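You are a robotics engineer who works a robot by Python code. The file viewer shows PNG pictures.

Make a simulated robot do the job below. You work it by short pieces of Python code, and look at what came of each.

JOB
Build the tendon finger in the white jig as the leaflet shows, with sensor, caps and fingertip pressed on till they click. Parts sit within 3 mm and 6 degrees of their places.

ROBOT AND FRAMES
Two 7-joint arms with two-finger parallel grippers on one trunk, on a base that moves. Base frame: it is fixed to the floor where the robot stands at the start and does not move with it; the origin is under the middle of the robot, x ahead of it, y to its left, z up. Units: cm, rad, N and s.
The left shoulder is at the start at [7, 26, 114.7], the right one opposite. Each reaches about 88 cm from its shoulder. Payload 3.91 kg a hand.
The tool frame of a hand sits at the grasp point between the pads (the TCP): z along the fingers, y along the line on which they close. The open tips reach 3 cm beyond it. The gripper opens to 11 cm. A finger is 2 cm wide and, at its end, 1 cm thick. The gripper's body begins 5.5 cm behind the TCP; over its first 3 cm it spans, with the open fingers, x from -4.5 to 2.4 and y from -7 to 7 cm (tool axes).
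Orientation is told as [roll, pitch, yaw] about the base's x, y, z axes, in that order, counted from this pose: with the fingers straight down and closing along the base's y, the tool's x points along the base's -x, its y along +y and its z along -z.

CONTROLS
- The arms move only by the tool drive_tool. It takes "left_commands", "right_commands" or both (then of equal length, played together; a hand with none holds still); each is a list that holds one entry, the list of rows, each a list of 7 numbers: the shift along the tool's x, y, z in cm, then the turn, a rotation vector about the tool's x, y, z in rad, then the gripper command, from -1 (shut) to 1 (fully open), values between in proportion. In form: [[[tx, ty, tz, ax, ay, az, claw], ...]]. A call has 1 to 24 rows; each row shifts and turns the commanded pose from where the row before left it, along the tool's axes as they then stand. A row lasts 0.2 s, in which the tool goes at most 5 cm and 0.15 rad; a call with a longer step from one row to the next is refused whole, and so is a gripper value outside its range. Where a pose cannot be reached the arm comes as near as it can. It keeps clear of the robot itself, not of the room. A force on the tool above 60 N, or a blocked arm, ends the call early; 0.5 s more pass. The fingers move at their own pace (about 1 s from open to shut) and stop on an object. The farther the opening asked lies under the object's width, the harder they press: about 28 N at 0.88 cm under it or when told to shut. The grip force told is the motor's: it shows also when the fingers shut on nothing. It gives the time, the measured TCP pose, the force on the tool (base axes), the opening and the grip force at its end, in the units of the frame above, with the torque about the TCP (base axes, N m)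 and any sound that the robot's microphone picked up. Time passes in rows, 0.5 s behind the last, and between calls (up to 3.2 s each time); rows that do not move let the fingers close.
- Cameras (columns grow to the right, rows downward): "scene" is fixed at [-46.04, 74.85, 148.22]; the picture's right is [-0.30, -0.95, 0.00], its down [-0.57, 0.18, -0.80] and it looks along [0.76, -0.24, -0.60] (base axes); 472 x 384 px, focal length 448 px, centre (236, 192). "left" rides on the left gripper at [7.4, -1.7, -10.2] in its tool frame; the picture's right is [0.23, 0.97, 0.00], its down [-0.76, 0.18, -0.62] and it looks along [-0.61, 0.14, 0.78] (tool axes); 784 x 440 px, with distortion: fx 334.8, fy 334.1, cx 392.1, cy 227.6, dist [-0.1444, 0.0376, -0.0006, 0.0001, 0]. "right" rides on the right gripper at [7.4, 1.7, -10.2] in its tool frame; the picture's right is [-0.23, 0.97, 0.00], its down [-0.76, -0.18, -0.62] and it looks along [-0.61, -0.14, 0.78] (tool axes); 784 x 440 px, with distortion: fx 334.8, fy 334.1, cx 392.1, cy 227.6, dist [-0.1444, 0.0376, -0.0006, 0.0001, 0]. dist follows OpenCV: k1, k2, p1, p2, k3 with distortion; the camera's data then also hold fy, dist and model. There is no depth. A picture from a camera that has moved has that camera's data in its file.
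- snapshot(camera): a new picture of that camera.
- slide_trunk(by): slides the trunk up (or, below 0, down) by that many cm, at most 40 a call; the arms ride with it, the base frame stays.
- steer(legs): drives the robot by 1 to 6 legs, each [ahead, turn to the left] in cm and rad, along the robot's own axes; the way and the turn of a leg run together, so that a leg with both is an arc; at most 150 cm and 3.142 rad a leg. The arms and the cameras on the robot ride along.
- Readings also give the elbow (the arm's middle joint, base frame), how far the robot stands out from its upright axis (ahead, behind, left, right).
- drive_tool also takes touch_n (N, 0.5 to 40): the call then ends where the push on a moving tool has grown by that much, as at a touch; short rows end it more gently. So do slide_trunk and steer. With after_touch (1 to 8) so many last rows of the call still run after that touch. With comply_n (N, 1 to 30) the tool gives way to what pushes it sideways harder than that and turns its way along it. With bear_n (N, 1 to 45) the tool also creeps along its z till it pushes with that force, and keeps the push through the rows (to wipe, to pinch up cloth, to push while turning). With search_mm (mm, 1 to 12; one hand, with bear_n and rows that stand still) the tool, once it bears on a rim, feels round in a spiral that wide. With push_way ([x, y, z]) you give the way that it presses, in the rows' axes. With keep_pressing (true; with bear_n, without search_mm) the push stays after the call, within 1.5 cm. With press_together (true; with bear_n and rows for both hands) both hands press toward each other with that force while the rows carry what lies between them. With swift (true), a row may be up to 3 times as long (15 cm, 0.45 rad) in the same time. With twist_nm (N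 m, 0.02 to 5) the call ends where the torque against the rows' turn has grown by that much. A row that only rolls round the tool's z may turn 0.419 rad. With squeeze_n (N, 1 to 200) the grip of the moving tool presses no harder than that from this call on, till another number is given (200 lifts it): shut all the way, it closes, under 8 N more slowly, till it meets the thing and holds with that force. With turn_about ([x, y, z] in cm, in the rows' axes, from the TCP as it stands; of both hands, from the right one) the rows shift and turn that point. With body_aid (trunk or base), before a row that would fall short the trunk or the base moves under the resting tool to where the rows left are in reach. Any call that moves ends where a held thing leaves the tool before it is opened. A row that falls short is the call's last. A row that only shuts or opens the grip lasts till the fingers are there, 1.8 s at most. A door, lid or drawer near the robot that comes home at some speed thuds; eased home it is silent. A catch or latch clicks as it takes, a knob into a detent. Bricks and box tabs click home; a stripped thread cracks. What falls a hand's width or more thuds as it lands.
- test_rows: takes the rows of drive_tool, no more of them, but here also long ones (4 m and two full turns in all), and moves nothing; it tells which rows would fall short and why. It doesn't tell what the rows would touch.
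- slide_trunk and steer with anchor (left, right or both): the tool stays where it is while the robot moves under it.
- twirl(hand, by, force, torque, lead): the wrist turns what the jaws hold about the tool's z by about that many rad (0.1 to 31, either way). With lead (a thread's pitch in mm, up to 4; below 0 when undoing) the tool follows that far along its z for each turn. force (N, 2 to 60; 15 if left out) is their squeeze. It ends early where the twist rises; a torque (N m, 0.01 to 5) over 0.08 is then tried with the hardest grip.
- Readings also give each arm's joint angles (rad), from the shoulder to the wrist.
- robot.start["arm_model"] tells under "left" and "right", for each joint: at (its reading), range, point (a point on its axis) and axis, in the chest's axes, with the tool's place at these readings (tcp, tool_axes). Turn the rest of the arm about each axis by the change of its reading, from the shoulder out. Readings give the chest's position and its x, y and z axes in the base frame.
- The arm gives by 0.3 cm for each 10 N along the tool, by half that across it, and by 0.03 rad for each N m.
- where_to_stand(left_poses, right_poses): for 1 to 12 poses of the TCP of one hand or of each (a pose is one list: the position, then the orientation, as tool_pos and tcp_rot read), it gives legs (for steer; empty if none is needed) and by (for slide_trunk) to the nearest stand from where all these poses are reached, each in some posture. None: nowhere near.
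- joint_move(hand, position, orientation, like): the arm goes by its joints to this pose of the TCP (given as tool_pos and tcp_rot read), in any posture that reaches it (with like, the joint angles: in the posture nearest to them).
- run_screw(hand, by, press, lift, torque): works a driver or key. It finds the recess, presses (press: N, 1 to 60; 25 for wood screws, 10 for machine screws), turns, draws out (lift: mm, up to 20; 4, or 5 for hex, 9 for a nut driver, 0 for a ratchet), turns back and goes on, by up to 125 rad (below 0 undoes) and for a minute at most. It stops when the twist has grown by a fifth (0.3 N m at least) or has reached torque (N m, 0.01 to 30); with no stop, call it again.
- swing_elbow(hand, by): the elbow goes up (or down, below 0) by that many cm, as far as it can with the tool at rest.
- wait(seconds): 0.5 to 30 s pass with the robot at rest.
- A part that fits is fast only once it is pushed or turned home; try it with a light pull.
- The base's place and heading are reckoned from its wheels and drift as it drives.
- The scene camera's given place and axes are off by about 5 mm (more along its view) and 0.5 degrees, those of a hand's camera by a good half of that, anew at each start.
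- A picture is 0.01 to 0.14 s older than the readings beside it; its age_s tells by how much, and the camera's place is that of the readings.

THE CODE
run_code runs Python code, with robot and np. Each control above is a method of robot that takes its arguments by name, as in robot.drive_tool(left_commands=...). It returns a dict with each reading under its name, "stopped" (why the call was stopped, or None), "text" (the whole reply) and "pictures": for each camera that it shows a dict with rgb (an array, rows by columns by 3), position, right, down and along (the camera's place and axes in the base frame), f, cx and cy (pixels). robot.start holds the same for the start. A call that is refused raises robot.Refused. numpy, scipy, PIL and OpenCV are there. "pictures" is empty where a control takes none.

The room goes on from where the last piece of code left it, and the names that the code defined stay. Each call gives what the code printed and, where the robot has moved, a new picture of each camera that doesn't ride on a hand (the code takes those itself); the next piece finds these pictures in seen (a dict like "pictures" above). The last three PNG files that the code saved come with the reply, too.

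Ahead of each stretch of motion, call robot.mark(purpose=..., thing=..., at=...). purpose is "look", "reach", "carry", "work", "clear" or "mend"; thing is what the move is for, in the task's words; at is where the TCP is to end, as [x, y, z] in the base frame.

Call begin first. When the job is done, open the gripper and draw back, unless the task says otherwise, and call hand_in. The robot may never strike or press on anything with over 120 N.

Request:
begin()

```text
The code runs in /workdir/runs/start0.
time: 0.0
left_tool_pos: [33.77, 49.84, 107.98]
left_tcp_rot: [0.0, 0.001, 0.003]
left_force: [0.0, -1.0, 0.2]
left_torque: [0.01, 0.01, -0.01]
left_finger_gap: 11.02
left_gripper_force: 0.1
left_joint angles: [-0.002, 2.199, 0.131, 2.152, -1.286, 0.581, 2.281]
left_elbow: [10.07, 56.43, 137.33]
right_tool_pos: [38.26, 6.08, 115.5]
right_tcp_rot: [0.0, -0.001, 0.001]
right_force: [0.2, 0.0, -0.2]
right_torque: [-0.04, 0.03, -0.01]
right_finger_gap: 11.0
right_gripper_force: 0.1
right_joint angles: [2.583, -0.122, -1.902, 1.71, -0.885, 0.92, -2.716]
right_elbow: [27.68, -18.3, 145.65]
trunk travel left (down, up): [-65.7, 28.3]
robot x, y, heading: [-0.26, -0.06, 0.003]
stands out: [43.4, 28.4, 64.8, 32.3]
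chest position: [0.09, 0.05, 114.73]
chest axes: [[1.0, 0.0, -0.0001], [0.0, 1.0, -0.0003], [0.0001, 0.0003, 1.0]]
at 0 s; pictures: scene
```

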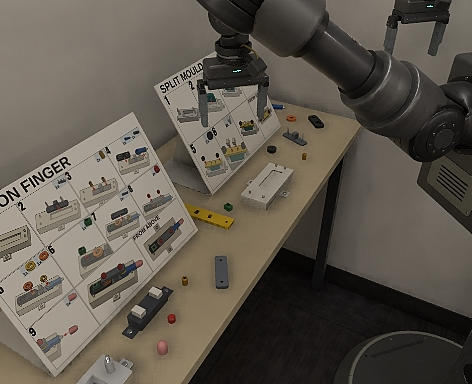

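```python
from PIL import Image
import cv2
print(robot.start.keys())
print(robot.start['text'])
print(robot.start['arm_model'])
def save(pic,name,scale=1,box=None):
    im=Image.fromarray(pic['rgb'] if isinstance(pic,dict) else pic)
    if box: im=im.crop(box)
    if scale!=1: im=im.resize((int(im.width*scale),int(im.height*scale)),Image.LANCZOS)
    im.save(name)
P0={}
for c in ['scene','left','right']:
    r=robot.snapshot(camera=c); p=r['pictures'][c]; P0[c]=p
    print({k:v for k,v in p.items() if k!='rgb'})
    save(p,c+'0.png',3 if c=='scene' else 2)
```

```text
dict_keys(['stopped', 'text', 'time', 'left_tool_pos', 'left_tcp_rot', 'left_force', 'left_torque', 'left_finger_gap', 'left_gripper_force', 'left_joint angles', 'left_elbow', 'right_tool_pos', 'right_tcp_rot', 'right_force', 'right_torque', 'right_finger_gap', 'right_gripper_force', 'right_joint angles', 'right_elbow', 'trunk travel left (down, up)', 'robot x, y, heading', 'stands out', 'chest position', 'chest axes', 'pictures', 'arm_model'])
time: 0.0
left_tool_pos: [33.77, 49.84, 107.98]
left_tcp_rot: [0.0, 0.001, 0.003]
left_force: [0.0, -1.0, 0.2]
left_torque: [0.01, 0.01, -0.01]
left_finger_gap: 11.02
left_gripper_force: 0.1
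left_joint angles: [-0.002, 2.199, 0.131, 2.152, -1.286, 0.581, 2.281]
left_elbow: [10.07, 56.43, 137.33]
right_tool_pos: [38.26, 6.08, 115.5]
right_tcp_rot: [0.0, -0.001, 0.001]
right_force: [0.2, 0.0, -0.2]
right_torque: [-0.04, 0.03, -0.01]
right_finger_gap: 11.0
right_gripper_force: 0.1
right_joint angles: [2.583, -0.122, -1.902, 1.71, -0.885, 0.92, -2.716]
right_elbow: [27.68, -18.3, 145.65]
trunk travel left (down, up): [-65.7, 28.3]
robot x, y, heading: [-0.26, -0.06, 0.003]
stands out: [43.4, 28.4, 64.8, 32.3]
chest position: [0.09, 0.05, 114.73]
chest axes: [[1.0, 0.0, -0.0001], [0.0, 1.0, -0.0003], [0.0001, 0.0003, 1.0]]
{'left': {'at': [-0.00122, 2.19877, 0.13107, 2.15164, -1.28596, 0.58067, 2.28045], 'range': [[-1.15192, 2.96706], [-0.40143, 2.56563], [-2.56563, 2.56563], [0.03491, 2.51327], [-1.46608, 1.46608], [-2.00713, 2.00713], [-3.00197, 3.00197]], 'point': [[6.99, 18.75, 0.01], [6.99, 25.98, 0.01], [6.99, 35.17, 6.69], [10.09, 56.36, 22.58], [31.0, 46.53, 18.83], [33.77, 49.76, 12.35], [33.77, 49.76, 6.85]], 'axis': [[0.0, -1.0, -0.0003], [1.0, 0.0, -0.0011], [-0.0006, -0.8091, -0.5877], [0.1299, 0.5827, -0.8023], [-0.5447, -0.6342, -0.5488], [-0.7586, 0.6515, 0.0001], [0.0, -0.0002, 1.0]], 'slides': [False, False, False, False, False, False, False], 'tcp': [33.78, 49.77, -6.65], 'tool_axes': [[-1.0, 0.0, 0.0], [0.0, 1.0, 0.0002], [0.0, 0.0002, -1.0]]}, 'right': {'at': [2.58239, -0.12147, -1.90241, 1.71025, -0.88418, 0.91996, -2.71626], 'range': [[-1.15192, 2.96706], [-0.40143, 2.56563], [-2.56563, 2.56563], [0.03491, 2.51327], [-1.46608, 1.46608], [-2.00713, 2.00713], [-3.00197, 3.00197]], 'point': [[6.99, -18.81, 0.0], [6.99, -26.05, 0.0], [12.96, -24.67, 9.55], [27.58, -18.55, 31.01], [32.53, 3.4, 24.57], [38.15, 5.95, 19.87], [38.16, 5.95, 14.37]],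 'axis': [[0.0, -1.0, -0.0003], [0.8477, 0.0001, -0.5304], [0.5265, 0.121, 0.8415], [-0.8225, 0.323, 0.4681], [0.5513, 0.2503, 0.7959], [-0.4133, 0.9106, -0.0002], [0.0005, 0.0001, -1.0]], 'slides': [False, False, False, False, False, False, False], 'tcp': [38.16, 5.95, 0.87], 'tool_axes': [[-1.0, -0.0008, -0.0005], [-0.0008, 1.0, 0.0001], [0.0005, 0.0001, -1.0]]}}
{'position': array([-46.04,  74.85, 148.22]), 'right': array([-0.3032, -0.9529,  0.    ]), 'down': array([-0.5722,  0.182 , -0.7996]), 'along': array([ 0.762 , -0.2424, -0.6005]), 'f': 447.5, 'cx': 236.0, 'cy': 192.0, 'age_s': 0.11}
{'position': array([ 26.5 ,  48.12, 118.15]), 'right': array([-0.2275,  0.9737, -0.001 ]), 'down': array([0.7619, 0.1786, 0.6225]), 'along': array([ 0.6064,  0.1409, -0.7826]), 'f': 334.8, 'cx': 392.1, 'cy': 227.6, 'fy': 334.1, 'dist': array([-1.444e-01,  3.760e-02, -6.000e-04,  1.000e-04,  0.000e+00]), 'model': 'radial', 'age_s': 0.028}
{'position': array([ 30.79,   7.73, 125.82]), 'right': array([ 0.2246,  0.9744, -0.0012]), 'down': array([ 0.7626, -0.175 ,  0.6227]), 'along': array([ 0.6066, -0.1408, -0.7825]), 'f': 334.8, 'cx': 392.1, 'cy': 227.6, 'fy': 334.1, 'dist': array([-1.444e-01,  3.760e-02, -6.000e-04,  1.000e-04,  0.000e+00]), 'model': 'radial', 'age_s': 0.043}
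at 0 s; pictures: scene0.png, left0.png, right0.png
```

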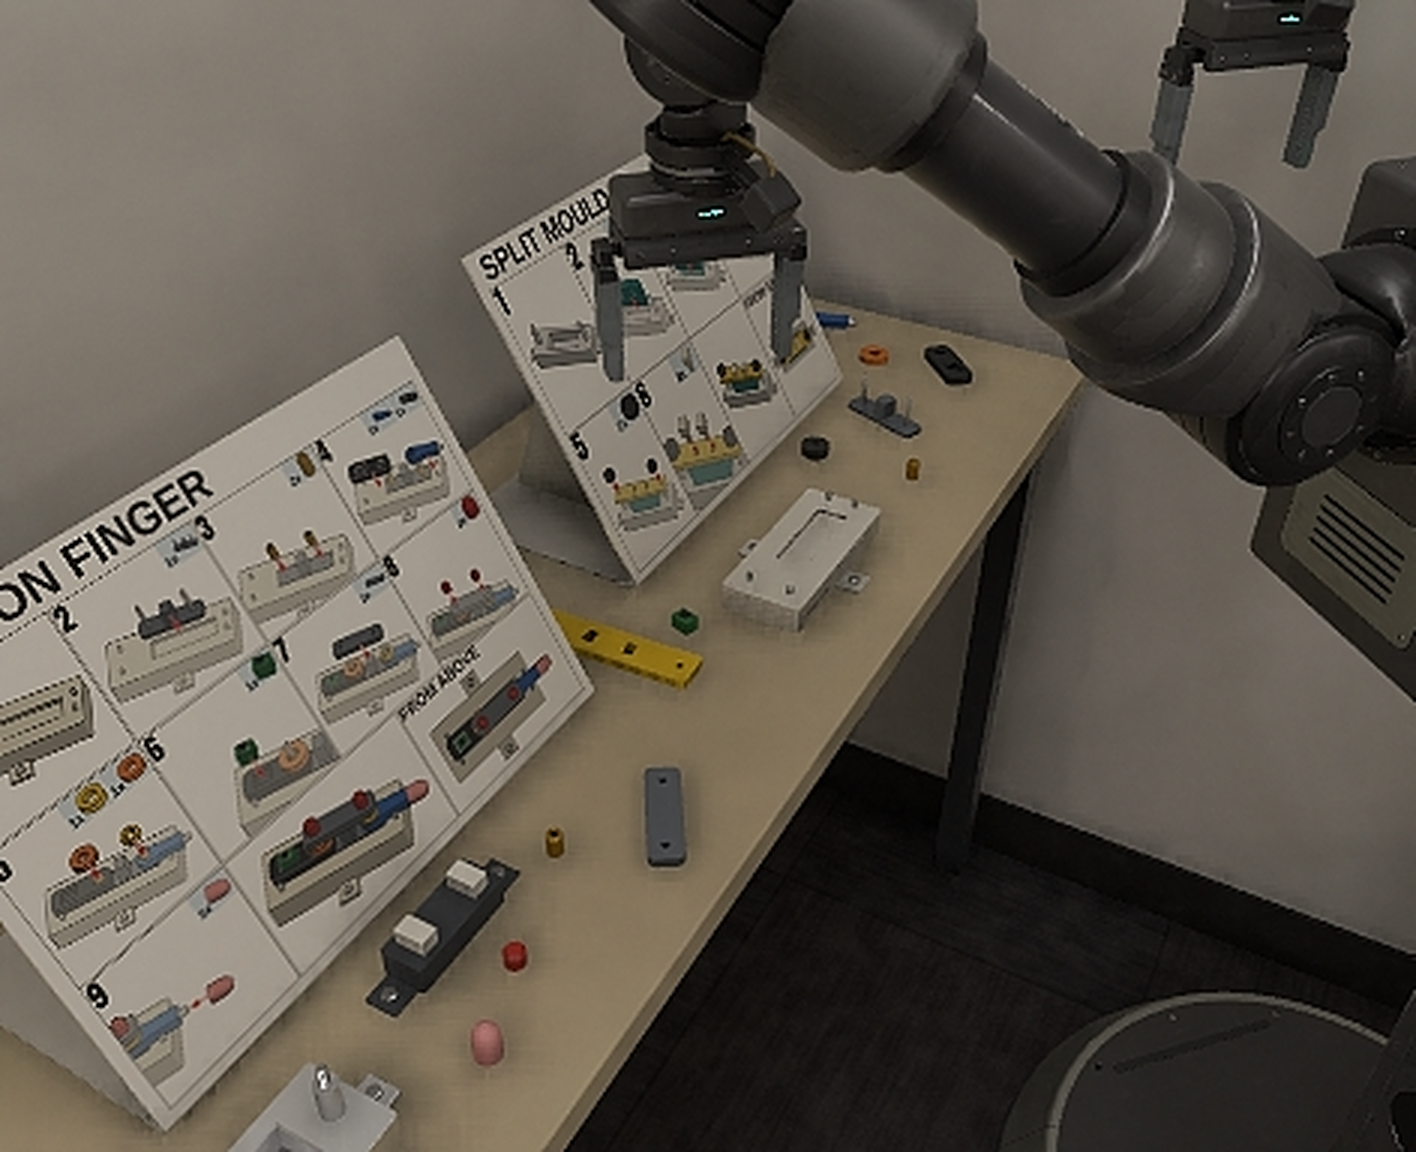

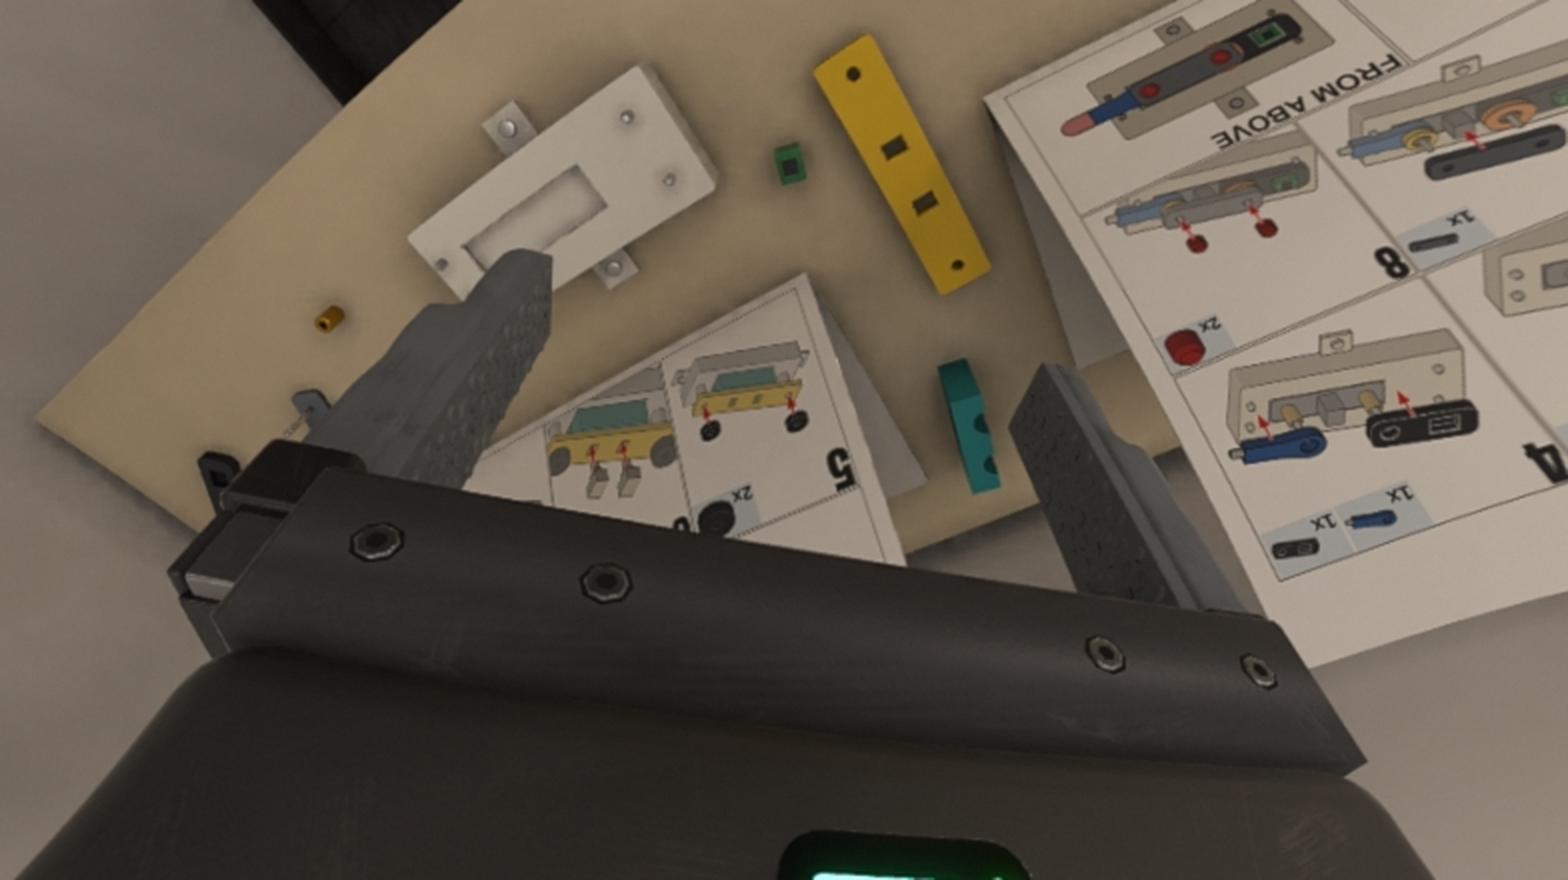

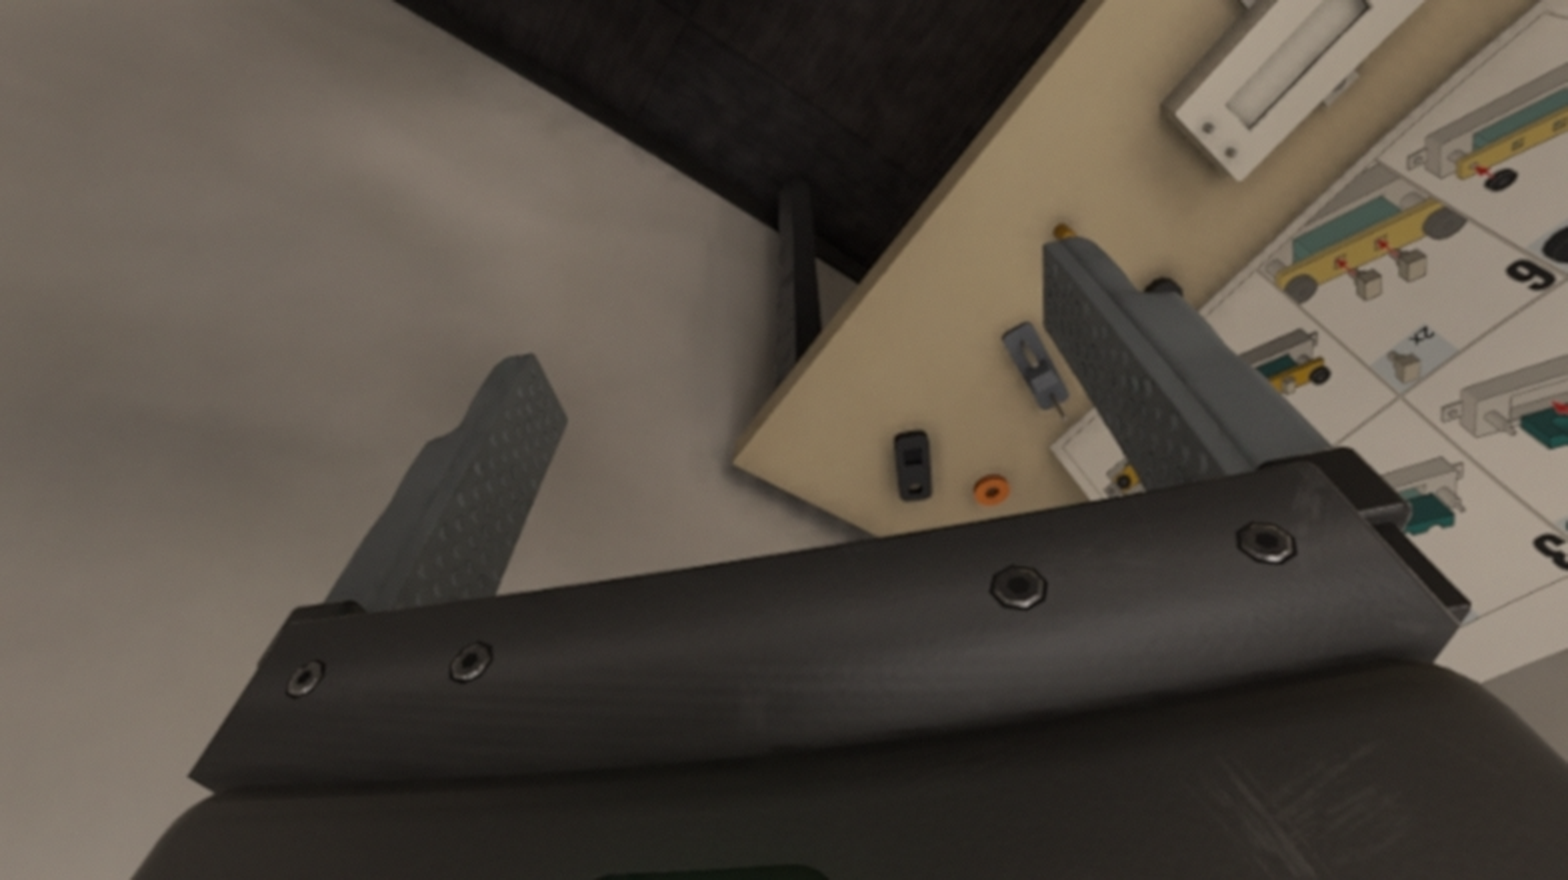

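```python
save(P0['scene'],'a.png',6,(0,105,205,384))
im=Image.fromarray(P0['left']['rgb']).crop((480,0,784,340)).rotate(180); im=im.resize((im.width*4,im.height*4),Image.LANCZOS); im.save('b.png')
save(P0['scene'],'c.png',8,(180,90,370,240))
```

```text
at 0 s; pictures: a.png, b.png, c.png
```

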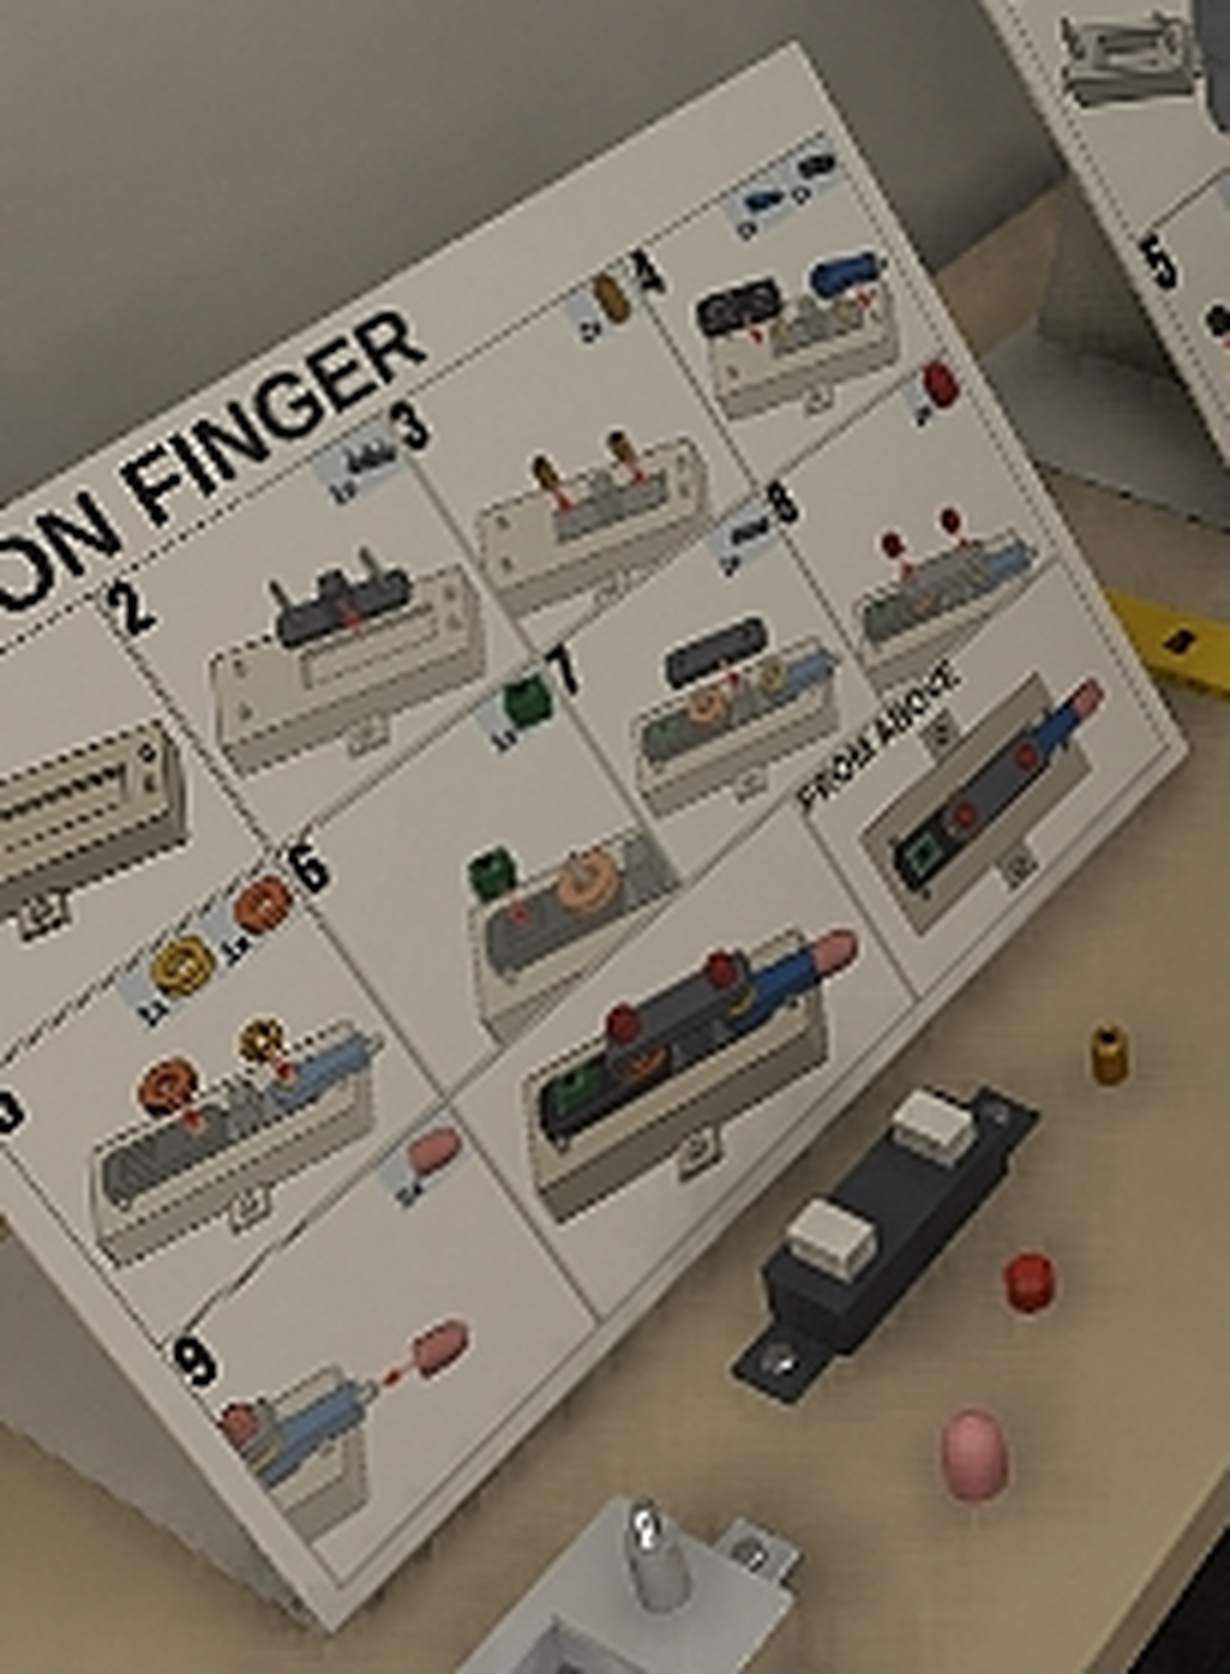

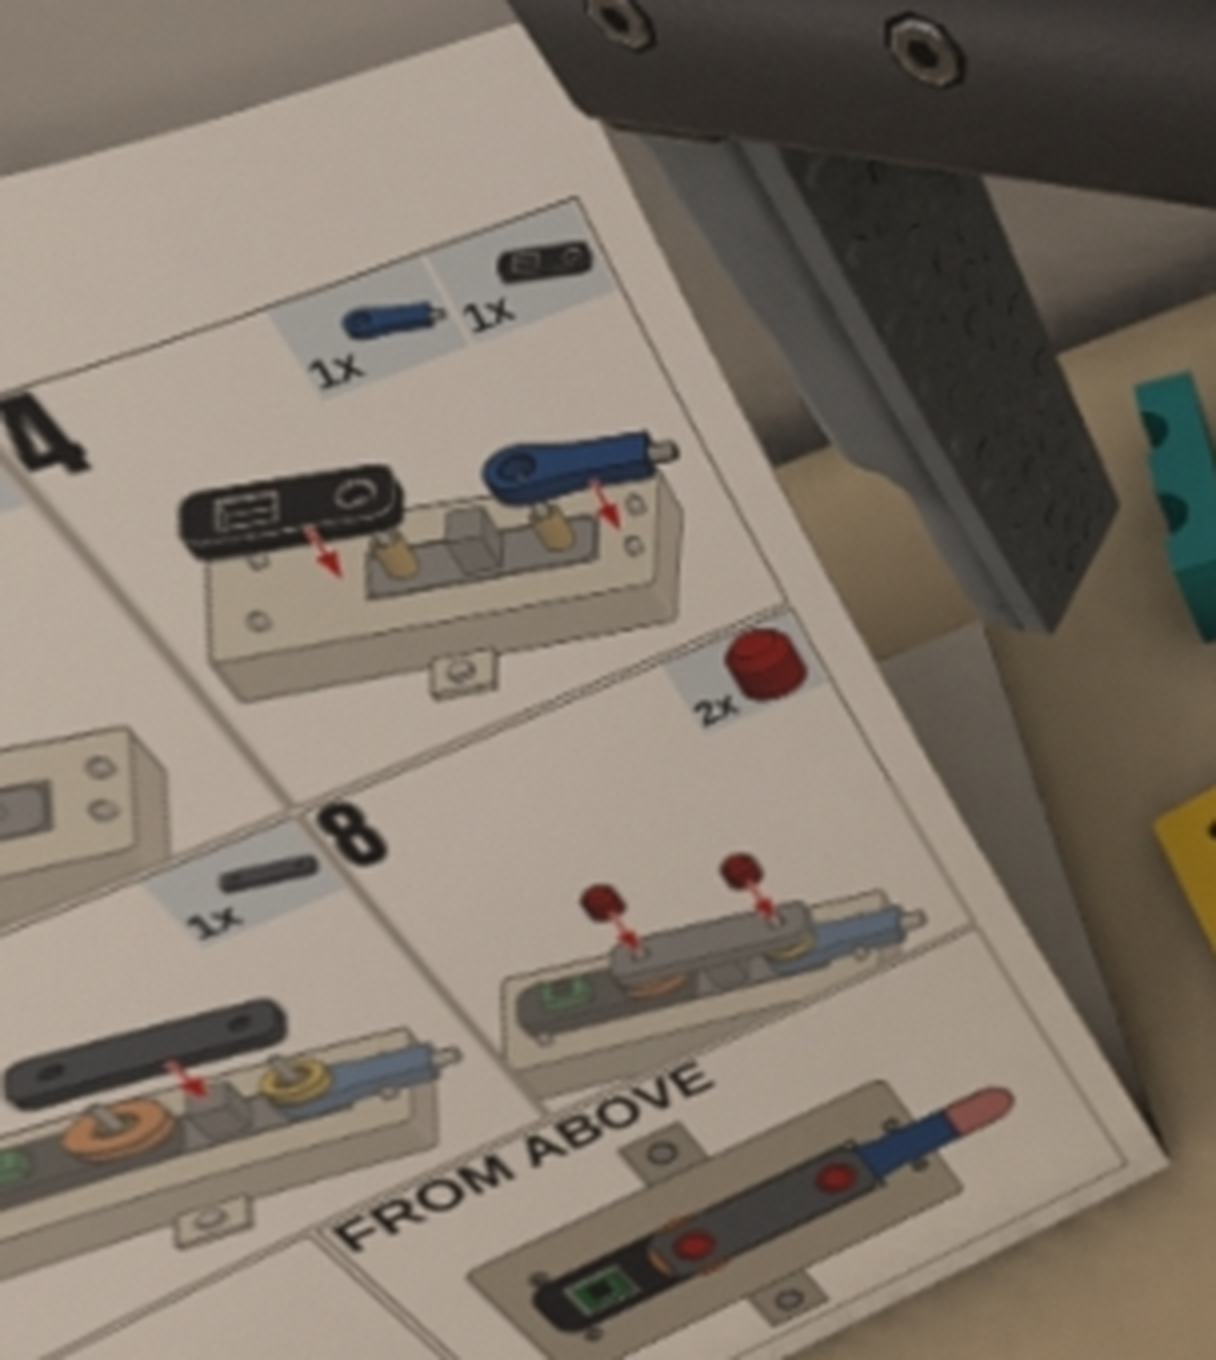

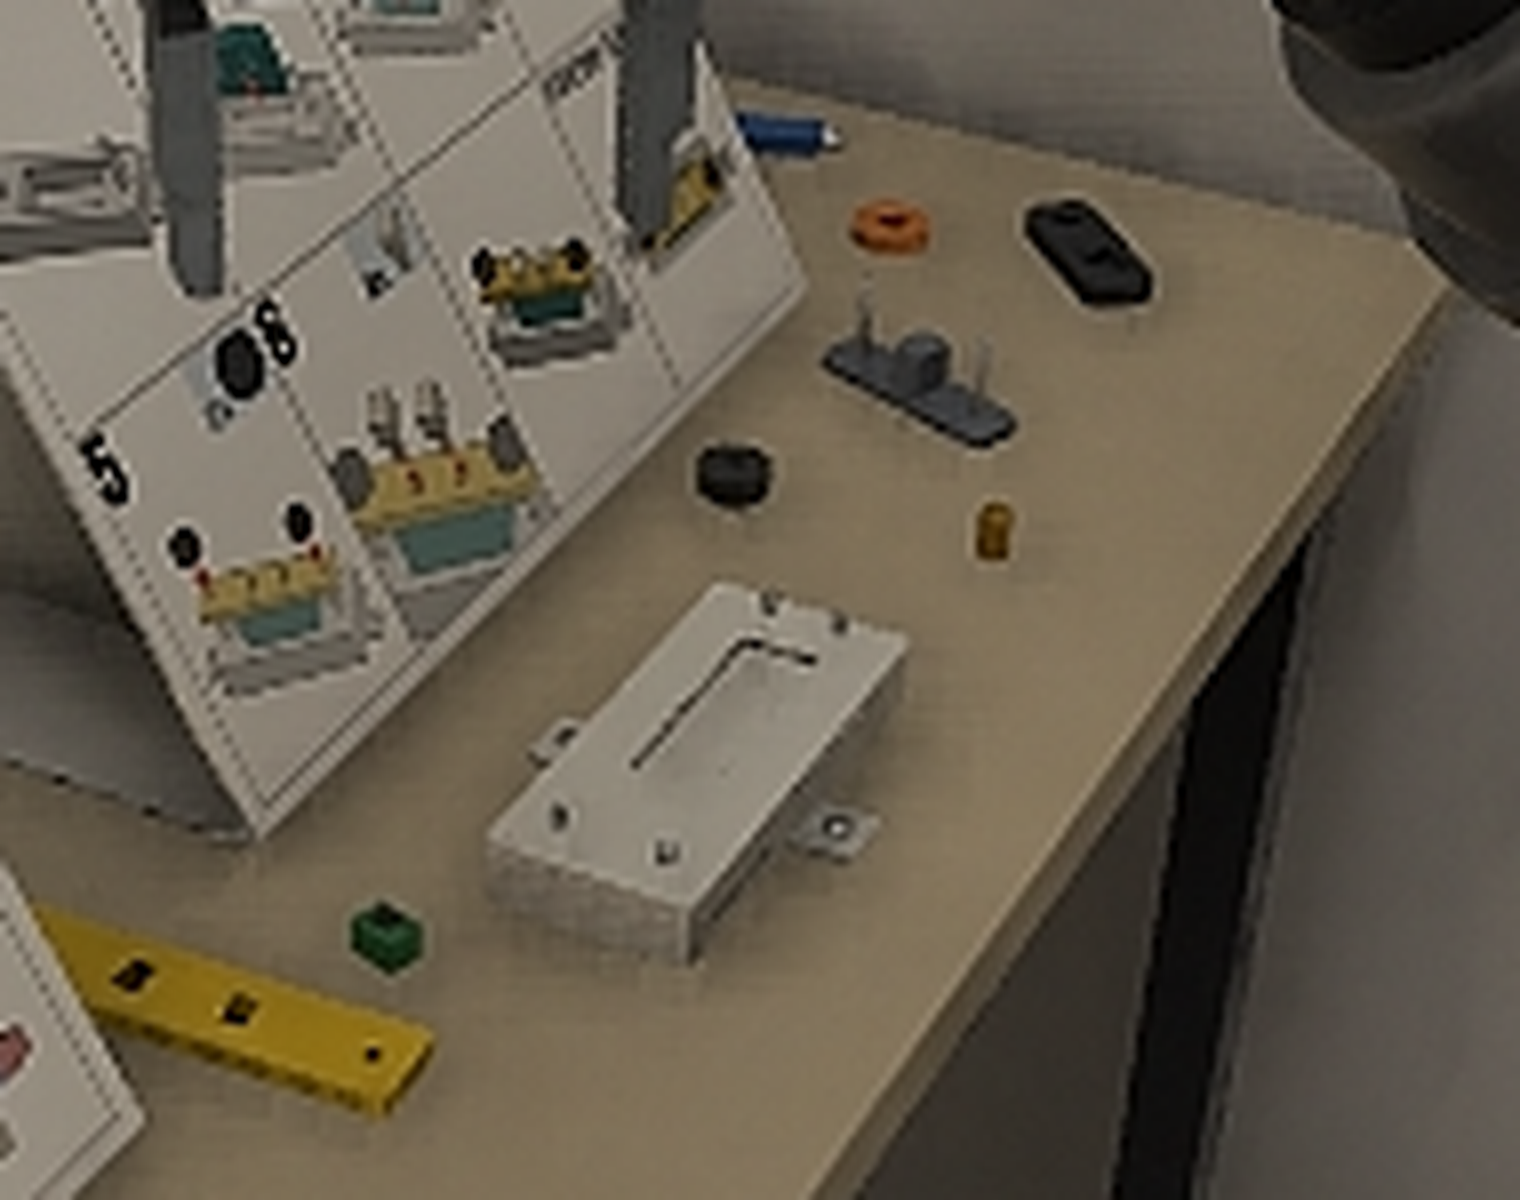

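```python
from scipy.spatial.transform import Rotation as Rot
np.set_printoptions(precision=3,suppress=True,linewidth=160)
def camR(p):
    R=np.array([p['right'],p['down'],p['along']],float).T
    U,S,Vt=np.linalg.svd(R); return U@Vt
def Kof(p): return np.array([[p['f'],0,p['cx']],[0,p.get('fy',p['f']),p['cy']],[0,0,1]],float)
def Dof(p): return np.array(p.get('dist',np.zeros(5)),float)
def ray(p,uv):
    n=cv2.undistortPointsIter(np.array(uv,float).reshape(1,1,2),Kof(p),Dof(p),None,None,(3,50,1e-9)).ravel()
    d=camR(p)@np.array([n[0],n[1],1]); return np.array(p['position'],float),d/np.linalg.norm(d)
def onz(p,uv,z):
    o,d=ray(p,uv); return o+d*(z-o[2])/d[2]
def proj(p,X):
    X=np.atleast_2d(np.array(X,float)); Xc=(X-p['position'])@camR(p)
    return cv2.projectPoints(Xc,np.zeros(3),np.zeros(3),Kof(p),Dof(p))[0].reshape(-1,2)
def tri(obs):
    A=np.zeros((3,3));b=np.zeros(3);rs=[]
    for p,uv in obs:
        o,d=ray(p,uv);M=np.eye(3)-np.outer(d,d);A+=M;b+=M@o;rs.append((o,M))
    X=np.linalg.solve(A,b); return X,[round(float(np.linalg.norm(M@(X-o))),3) for o,M in rs]
S,L,Rr=P0['scene'],P0['left'],P0['right']
c=lambda x,y:(180+x/8,90+y/8)
h=lambda x,y:(x/2,y/2)
print('sensor top',tri([(S,c(387,920)),(L,h(790,166))]))
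print('bush',tri([(S,c(994,532)),(L,h(329,319))]))
print('orange',tri([(S,c(890,220)),(Rr,h(991,491))]))
print('jig corner',tri([(S,c(688,905)),(L,h(640,66))]))
print('jig corner',tri([(S,c(487,838)),(L,h(716,187))]))
print('jig corner',tri([(S,c(910,637)),(L,h(408,238)),(Rr,h(1173,110))]))
print('jig corner',tri([(S,c(720,582)),(Rr,h(1239,181))]))
print('table corner',tri([(L,h(38,415)),(Rr,h(735,464))]))
print('yellow hole',tri([(S,c(373,1054)),(L,h(853,74))]))
print('leaf2 corner',tri([(S,c(258,835)),(L,h(806,273))]))
print('leaf1 corner',tri([(S,c(143,1118)),(L,h(985,98))]))
```

```text
sensor top (array([36.085, 50.662, 79.964]), [0.016, 0.016])
bush (array([52.181, 22.593, 79.091]), [0.393, 0.393])
orange (array([75.204, 17.251, 79.285]), [0.183, 0.183])
jig corner (array([32.516, 42.16 , 81.213]), [0.094, 0.094])
jig corner (array([37.839, 46.894, 80.977]), [0.0, 0.0])
jig corner (array([43.513, 30.092, 81.708]), [0.29, 0.505, 0.292])
jig corner (array([48.596, 35.159, 81.571]), [0.173, 0.173])
table corner (array([66.69 , -5.184, 79.281]), [0.142, 0.142])
yellow hole (array([30.695, 52.755, 79.544]), [0.008, 0.008])
leaf2 corner (array([42.316, 53.124, 79.303]), [0.036, 0.036])
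leaf1 corner (array([30.019, 59.909, 79.572]), [0.067, 0.067])
at 0 s; pictures: none, as the robot has not moved
```

```python
def ortho(p,z,xr,yr,s=10,org=(0,0),ang=0,grid=10):
    # picture right = axis u (angle ang), up = v
    us=np.arange(xr[0],xr[1],1/s); vs=np.arange(yr[1],yr[0],-1/s)
    U,V=np.meshgrid(us,vs); ca,sa=np.cos(ang),np.sin(ang)
    X=np.stack([org[0]+U*ca-V*sa,org[1]+U*sa+V*ca,np.full_like(U,z)],-1).reshape(-1,3)
    Xc=(X-p['position'])@camR(p); x=Xc[:,0]/Xc[:,2];y=Xc[:,1]/Xc[:,2];r2=x*x+y*y
    k1,k2,p1,p2,k3=Dof(p); f=1+k1*r2+k2*r2*r2
    xd=x*f+2*p1*x*y+p2*(r2+2*x*x); yd=y*f+p1*(r2+2*y*y)+2*p2*x*y
    K=Kof(p); mu=K[0,0]*xd+K[0,2]; mv=K[1,1]*yd+K[1,2]
    bad=(Xc[:,2]<=0)|(r2>4); mu[bad]=-9;mv[bad]=-9
    im=cv2.remap(p['rgb'],mu.reshape(U.shape).astype(np.float32),mv.reshape(U.shape).astype(np.float32),cv2.INTER_CUBIC)
    if grid:
        ov=im.copy()
        for g in np.arange(np.ceil(xr[0]/grid)*grid,xr[1],grid):
            X_=int(round((g-xr[0])*s)); cv2.line(ov,(X_,0),(X_,im.shape[0]),(0,255,255),1); cv2.putText(im,'%g'%g,(X_+2,12),0,0.45,(0,255,255));cv2.putText(ov,'%g'%g,(X_+2,12),0,0.45,(0,255,255))
        for g in np.arange(np.ceil(yr[0]/grid)*grid,yr[1],grid):
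            Y_=int(round((yr[1]-g)*s)); cv2.line(ov,(0,Y_),(im.shape[1],Y_),(0,255,255),1); cv2.putText(im,'%g'%g,(2,Y_-2),0,0.45,(0,255,255));cv2.putText(ov,'%g'%g,(2,Y_-2),0,0.45,(0,255,255))
        im=cv2.addWeighted(im,0.72,ov,0.28,0)
    return im
save(ortho(S,78.7,(-40,100),(-20,130),8),'a.png')
save(ortho(L,78.7,(-40,100),(-20,130),8),'b.png')
t=lambda x,y:(x/3,y/3)
for n,uv,z in [('topplate',t(663,812),79.2),('bush2',t(554,843),79.5),('cap',t(514,956),79.4),('tip',t(486,1043),80),('blue',c(790,135),79.3),('black',c(1088,250),79.5),('base',c(920,395),79),('edge',t(555,1150),78.7),('edge',t(1075,380),78.7),('leaf1 L',t(165,1130),79),('leaf2 R',c(806,290),79)]:
    print(n,onz(S,uv,z))
```

```text
topplate [16.508 58.226 79.2  ]
bush2 [15.754 66.082 79.5  ]
cap [ 7.549 70.422 79.4  ]
tip [ 1.56  73.179 80.   ]
blue [83.366 18.271 79.3  ]
black [69.677 10.841 79.5  ]
base [61.841 21.618 79.   ]
edge [-5.327 70.719 78.7  ]
edge [63.565 -1.247 78.7  ]
leaf1 L [ 2.202 91.077 79.   ]
leaf2 R [70.868 22.617 79.   ]
at 0 s; pictures: a.png, b.png
```

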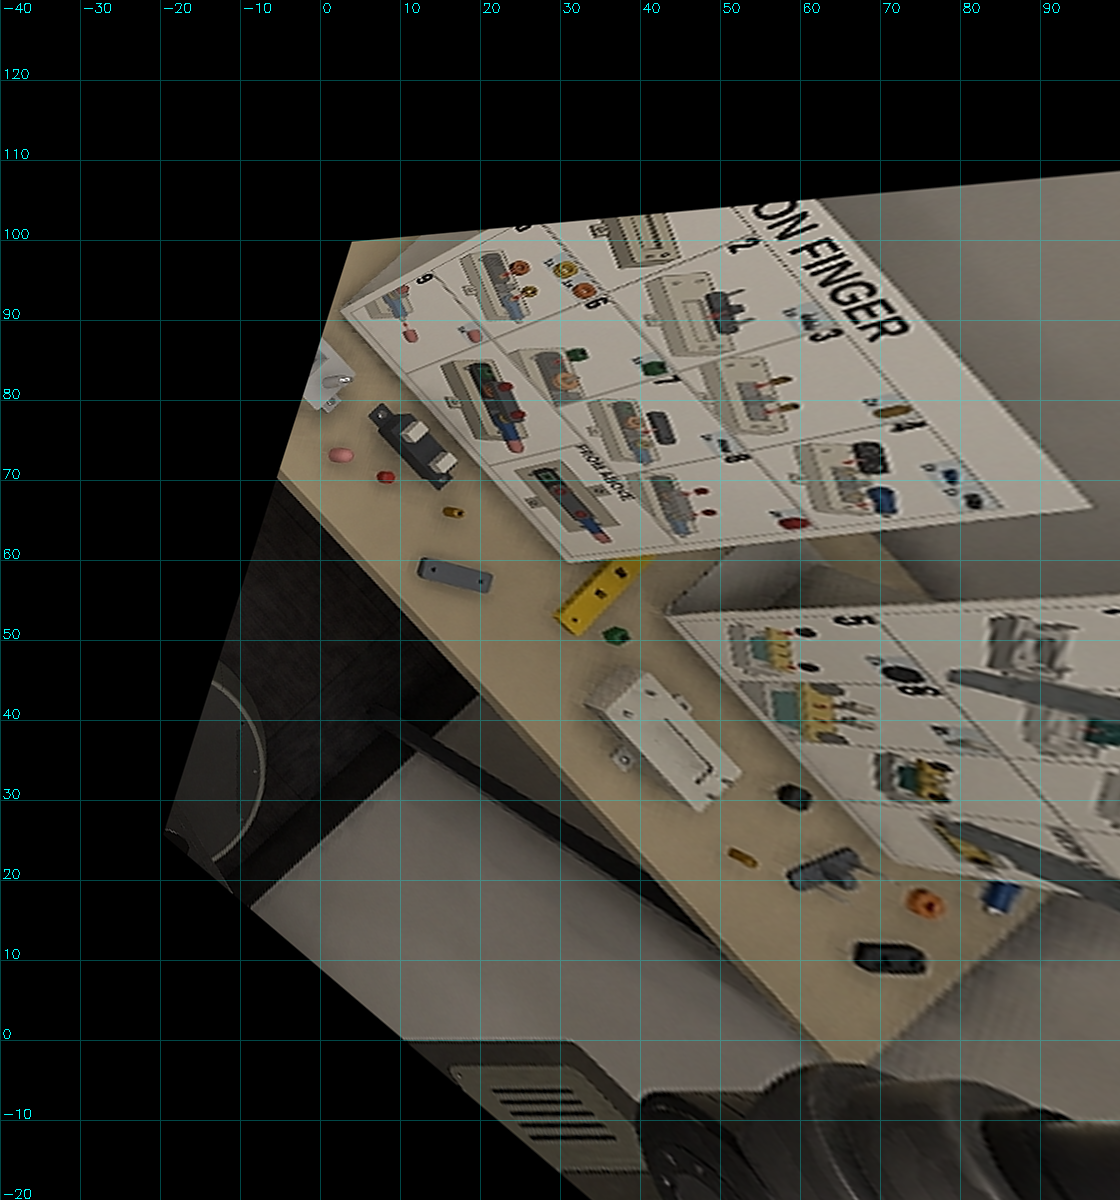

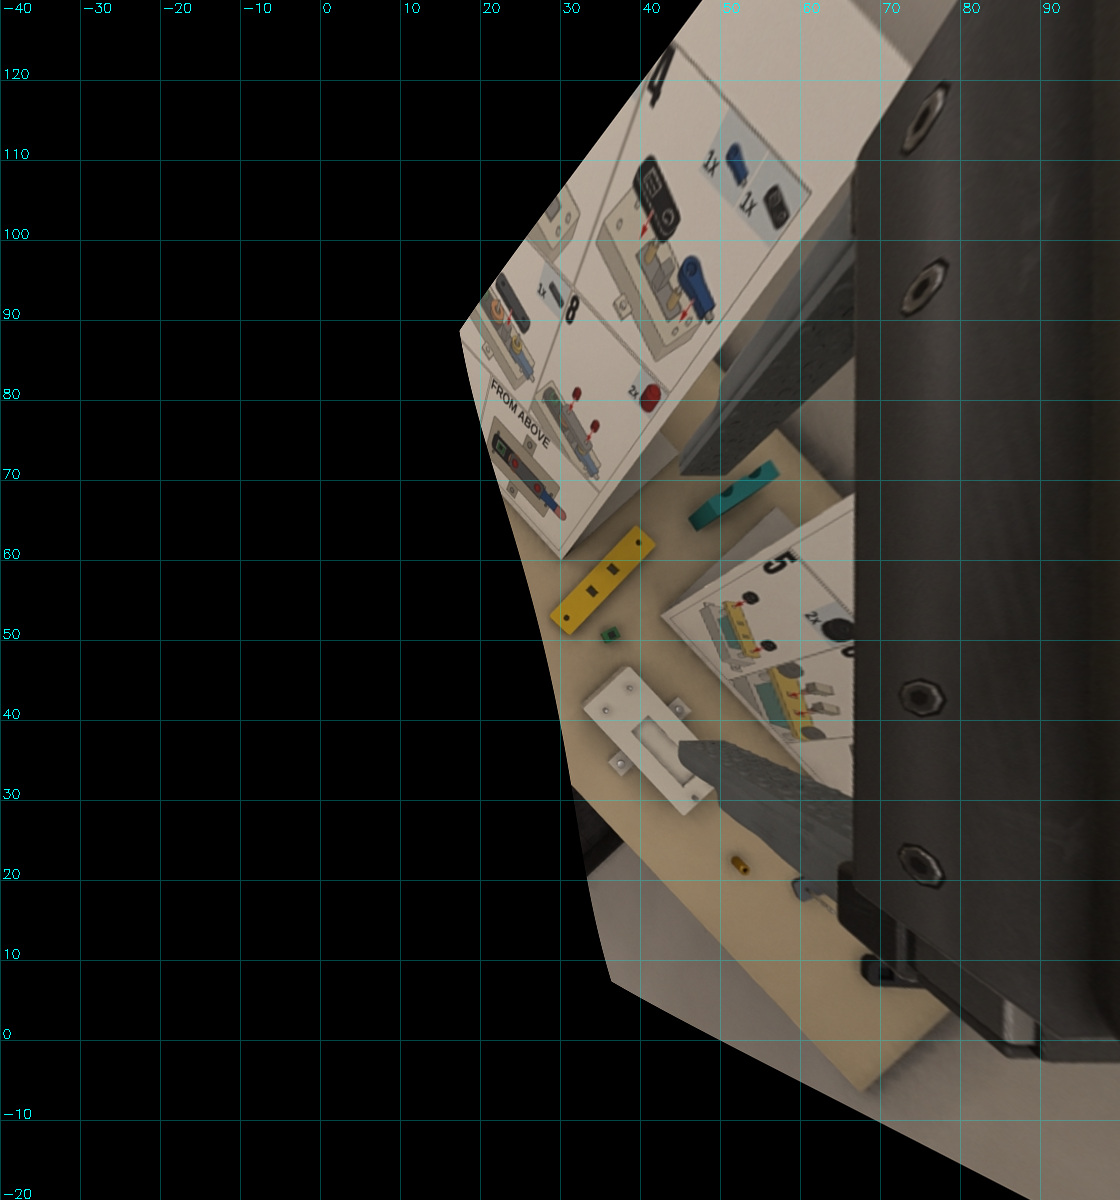

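```python
def gam(a,g=0.5): return (255*(a/255.)**g).astype(np.uint8)
save(gam(S['rgb']),'a.png',3); save(gam(Rr['rgb']),'b.png',2)
TH=np.radians(43.5); nn=np.array([np.cos(TH),np.sin(TH),0]); tt=np.array([-np.sin(TH),np.cos(TH),0]); zz=np.array([0,0,1.])
RT=np.array([nn,tt,zz]).T
def toT(X): return np.array(X)@RT
def frT(X): return RT@np.array(X,float)
# skirting top line: intersect planes from two cameras
def plane(p,a,b):
    o,d1=ray(p,a);o,d2=ray(p,b);n=np.cross(d1,d2);n/=np.linalg.norm(n);return n,n@o
n1,d1=plane(S,t(850,745),t(1410,953))
for uv in [h(400,2),h(600,117),h(770,222)]:
    o,d=ray(Rr,uv); print(toT(o+d*(d1-n1@o)/(n1@d)))
print('leaf1 top right',toT(tri([(S,t(397,337)),(L,h(1318,680))])[0]))
for n,X in [('leaf1 R',[30.019, 59.909, 79.572]),('leaf1 L',[ 2.202,91.077,79.   ]),('leaf2 L',[42.316, 53.124, 79.303]),('leaf2 R',[70.868,22.617,79.]),('corner',[66.69 , -5.184, 79.281])]: print(n,toT(X))
print(toT(tri([(S,c(806,290)),(Rr,h(1052,448))])[0]))
```

```text
[-21.477 -51.575   7.198]
[ 14.175 -50.825   8.069]
[ 47.745 -50.755   8.236]
leaf1 top right [ 77.439  22.948 106.431]
leaf1 R [63.014 22.793 79.572]
leaf1 L [64.291 64.549 79.   ]
leaf2 L [67.263  9.406 79.303]
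leaf2 R [ 66.974 -32.377  79.   ]
corner [ 44.807 -49.667  79.281]
[ 67.223 -32.349  79.28 ]
at 0 s; pictures: a.png, b.png
```

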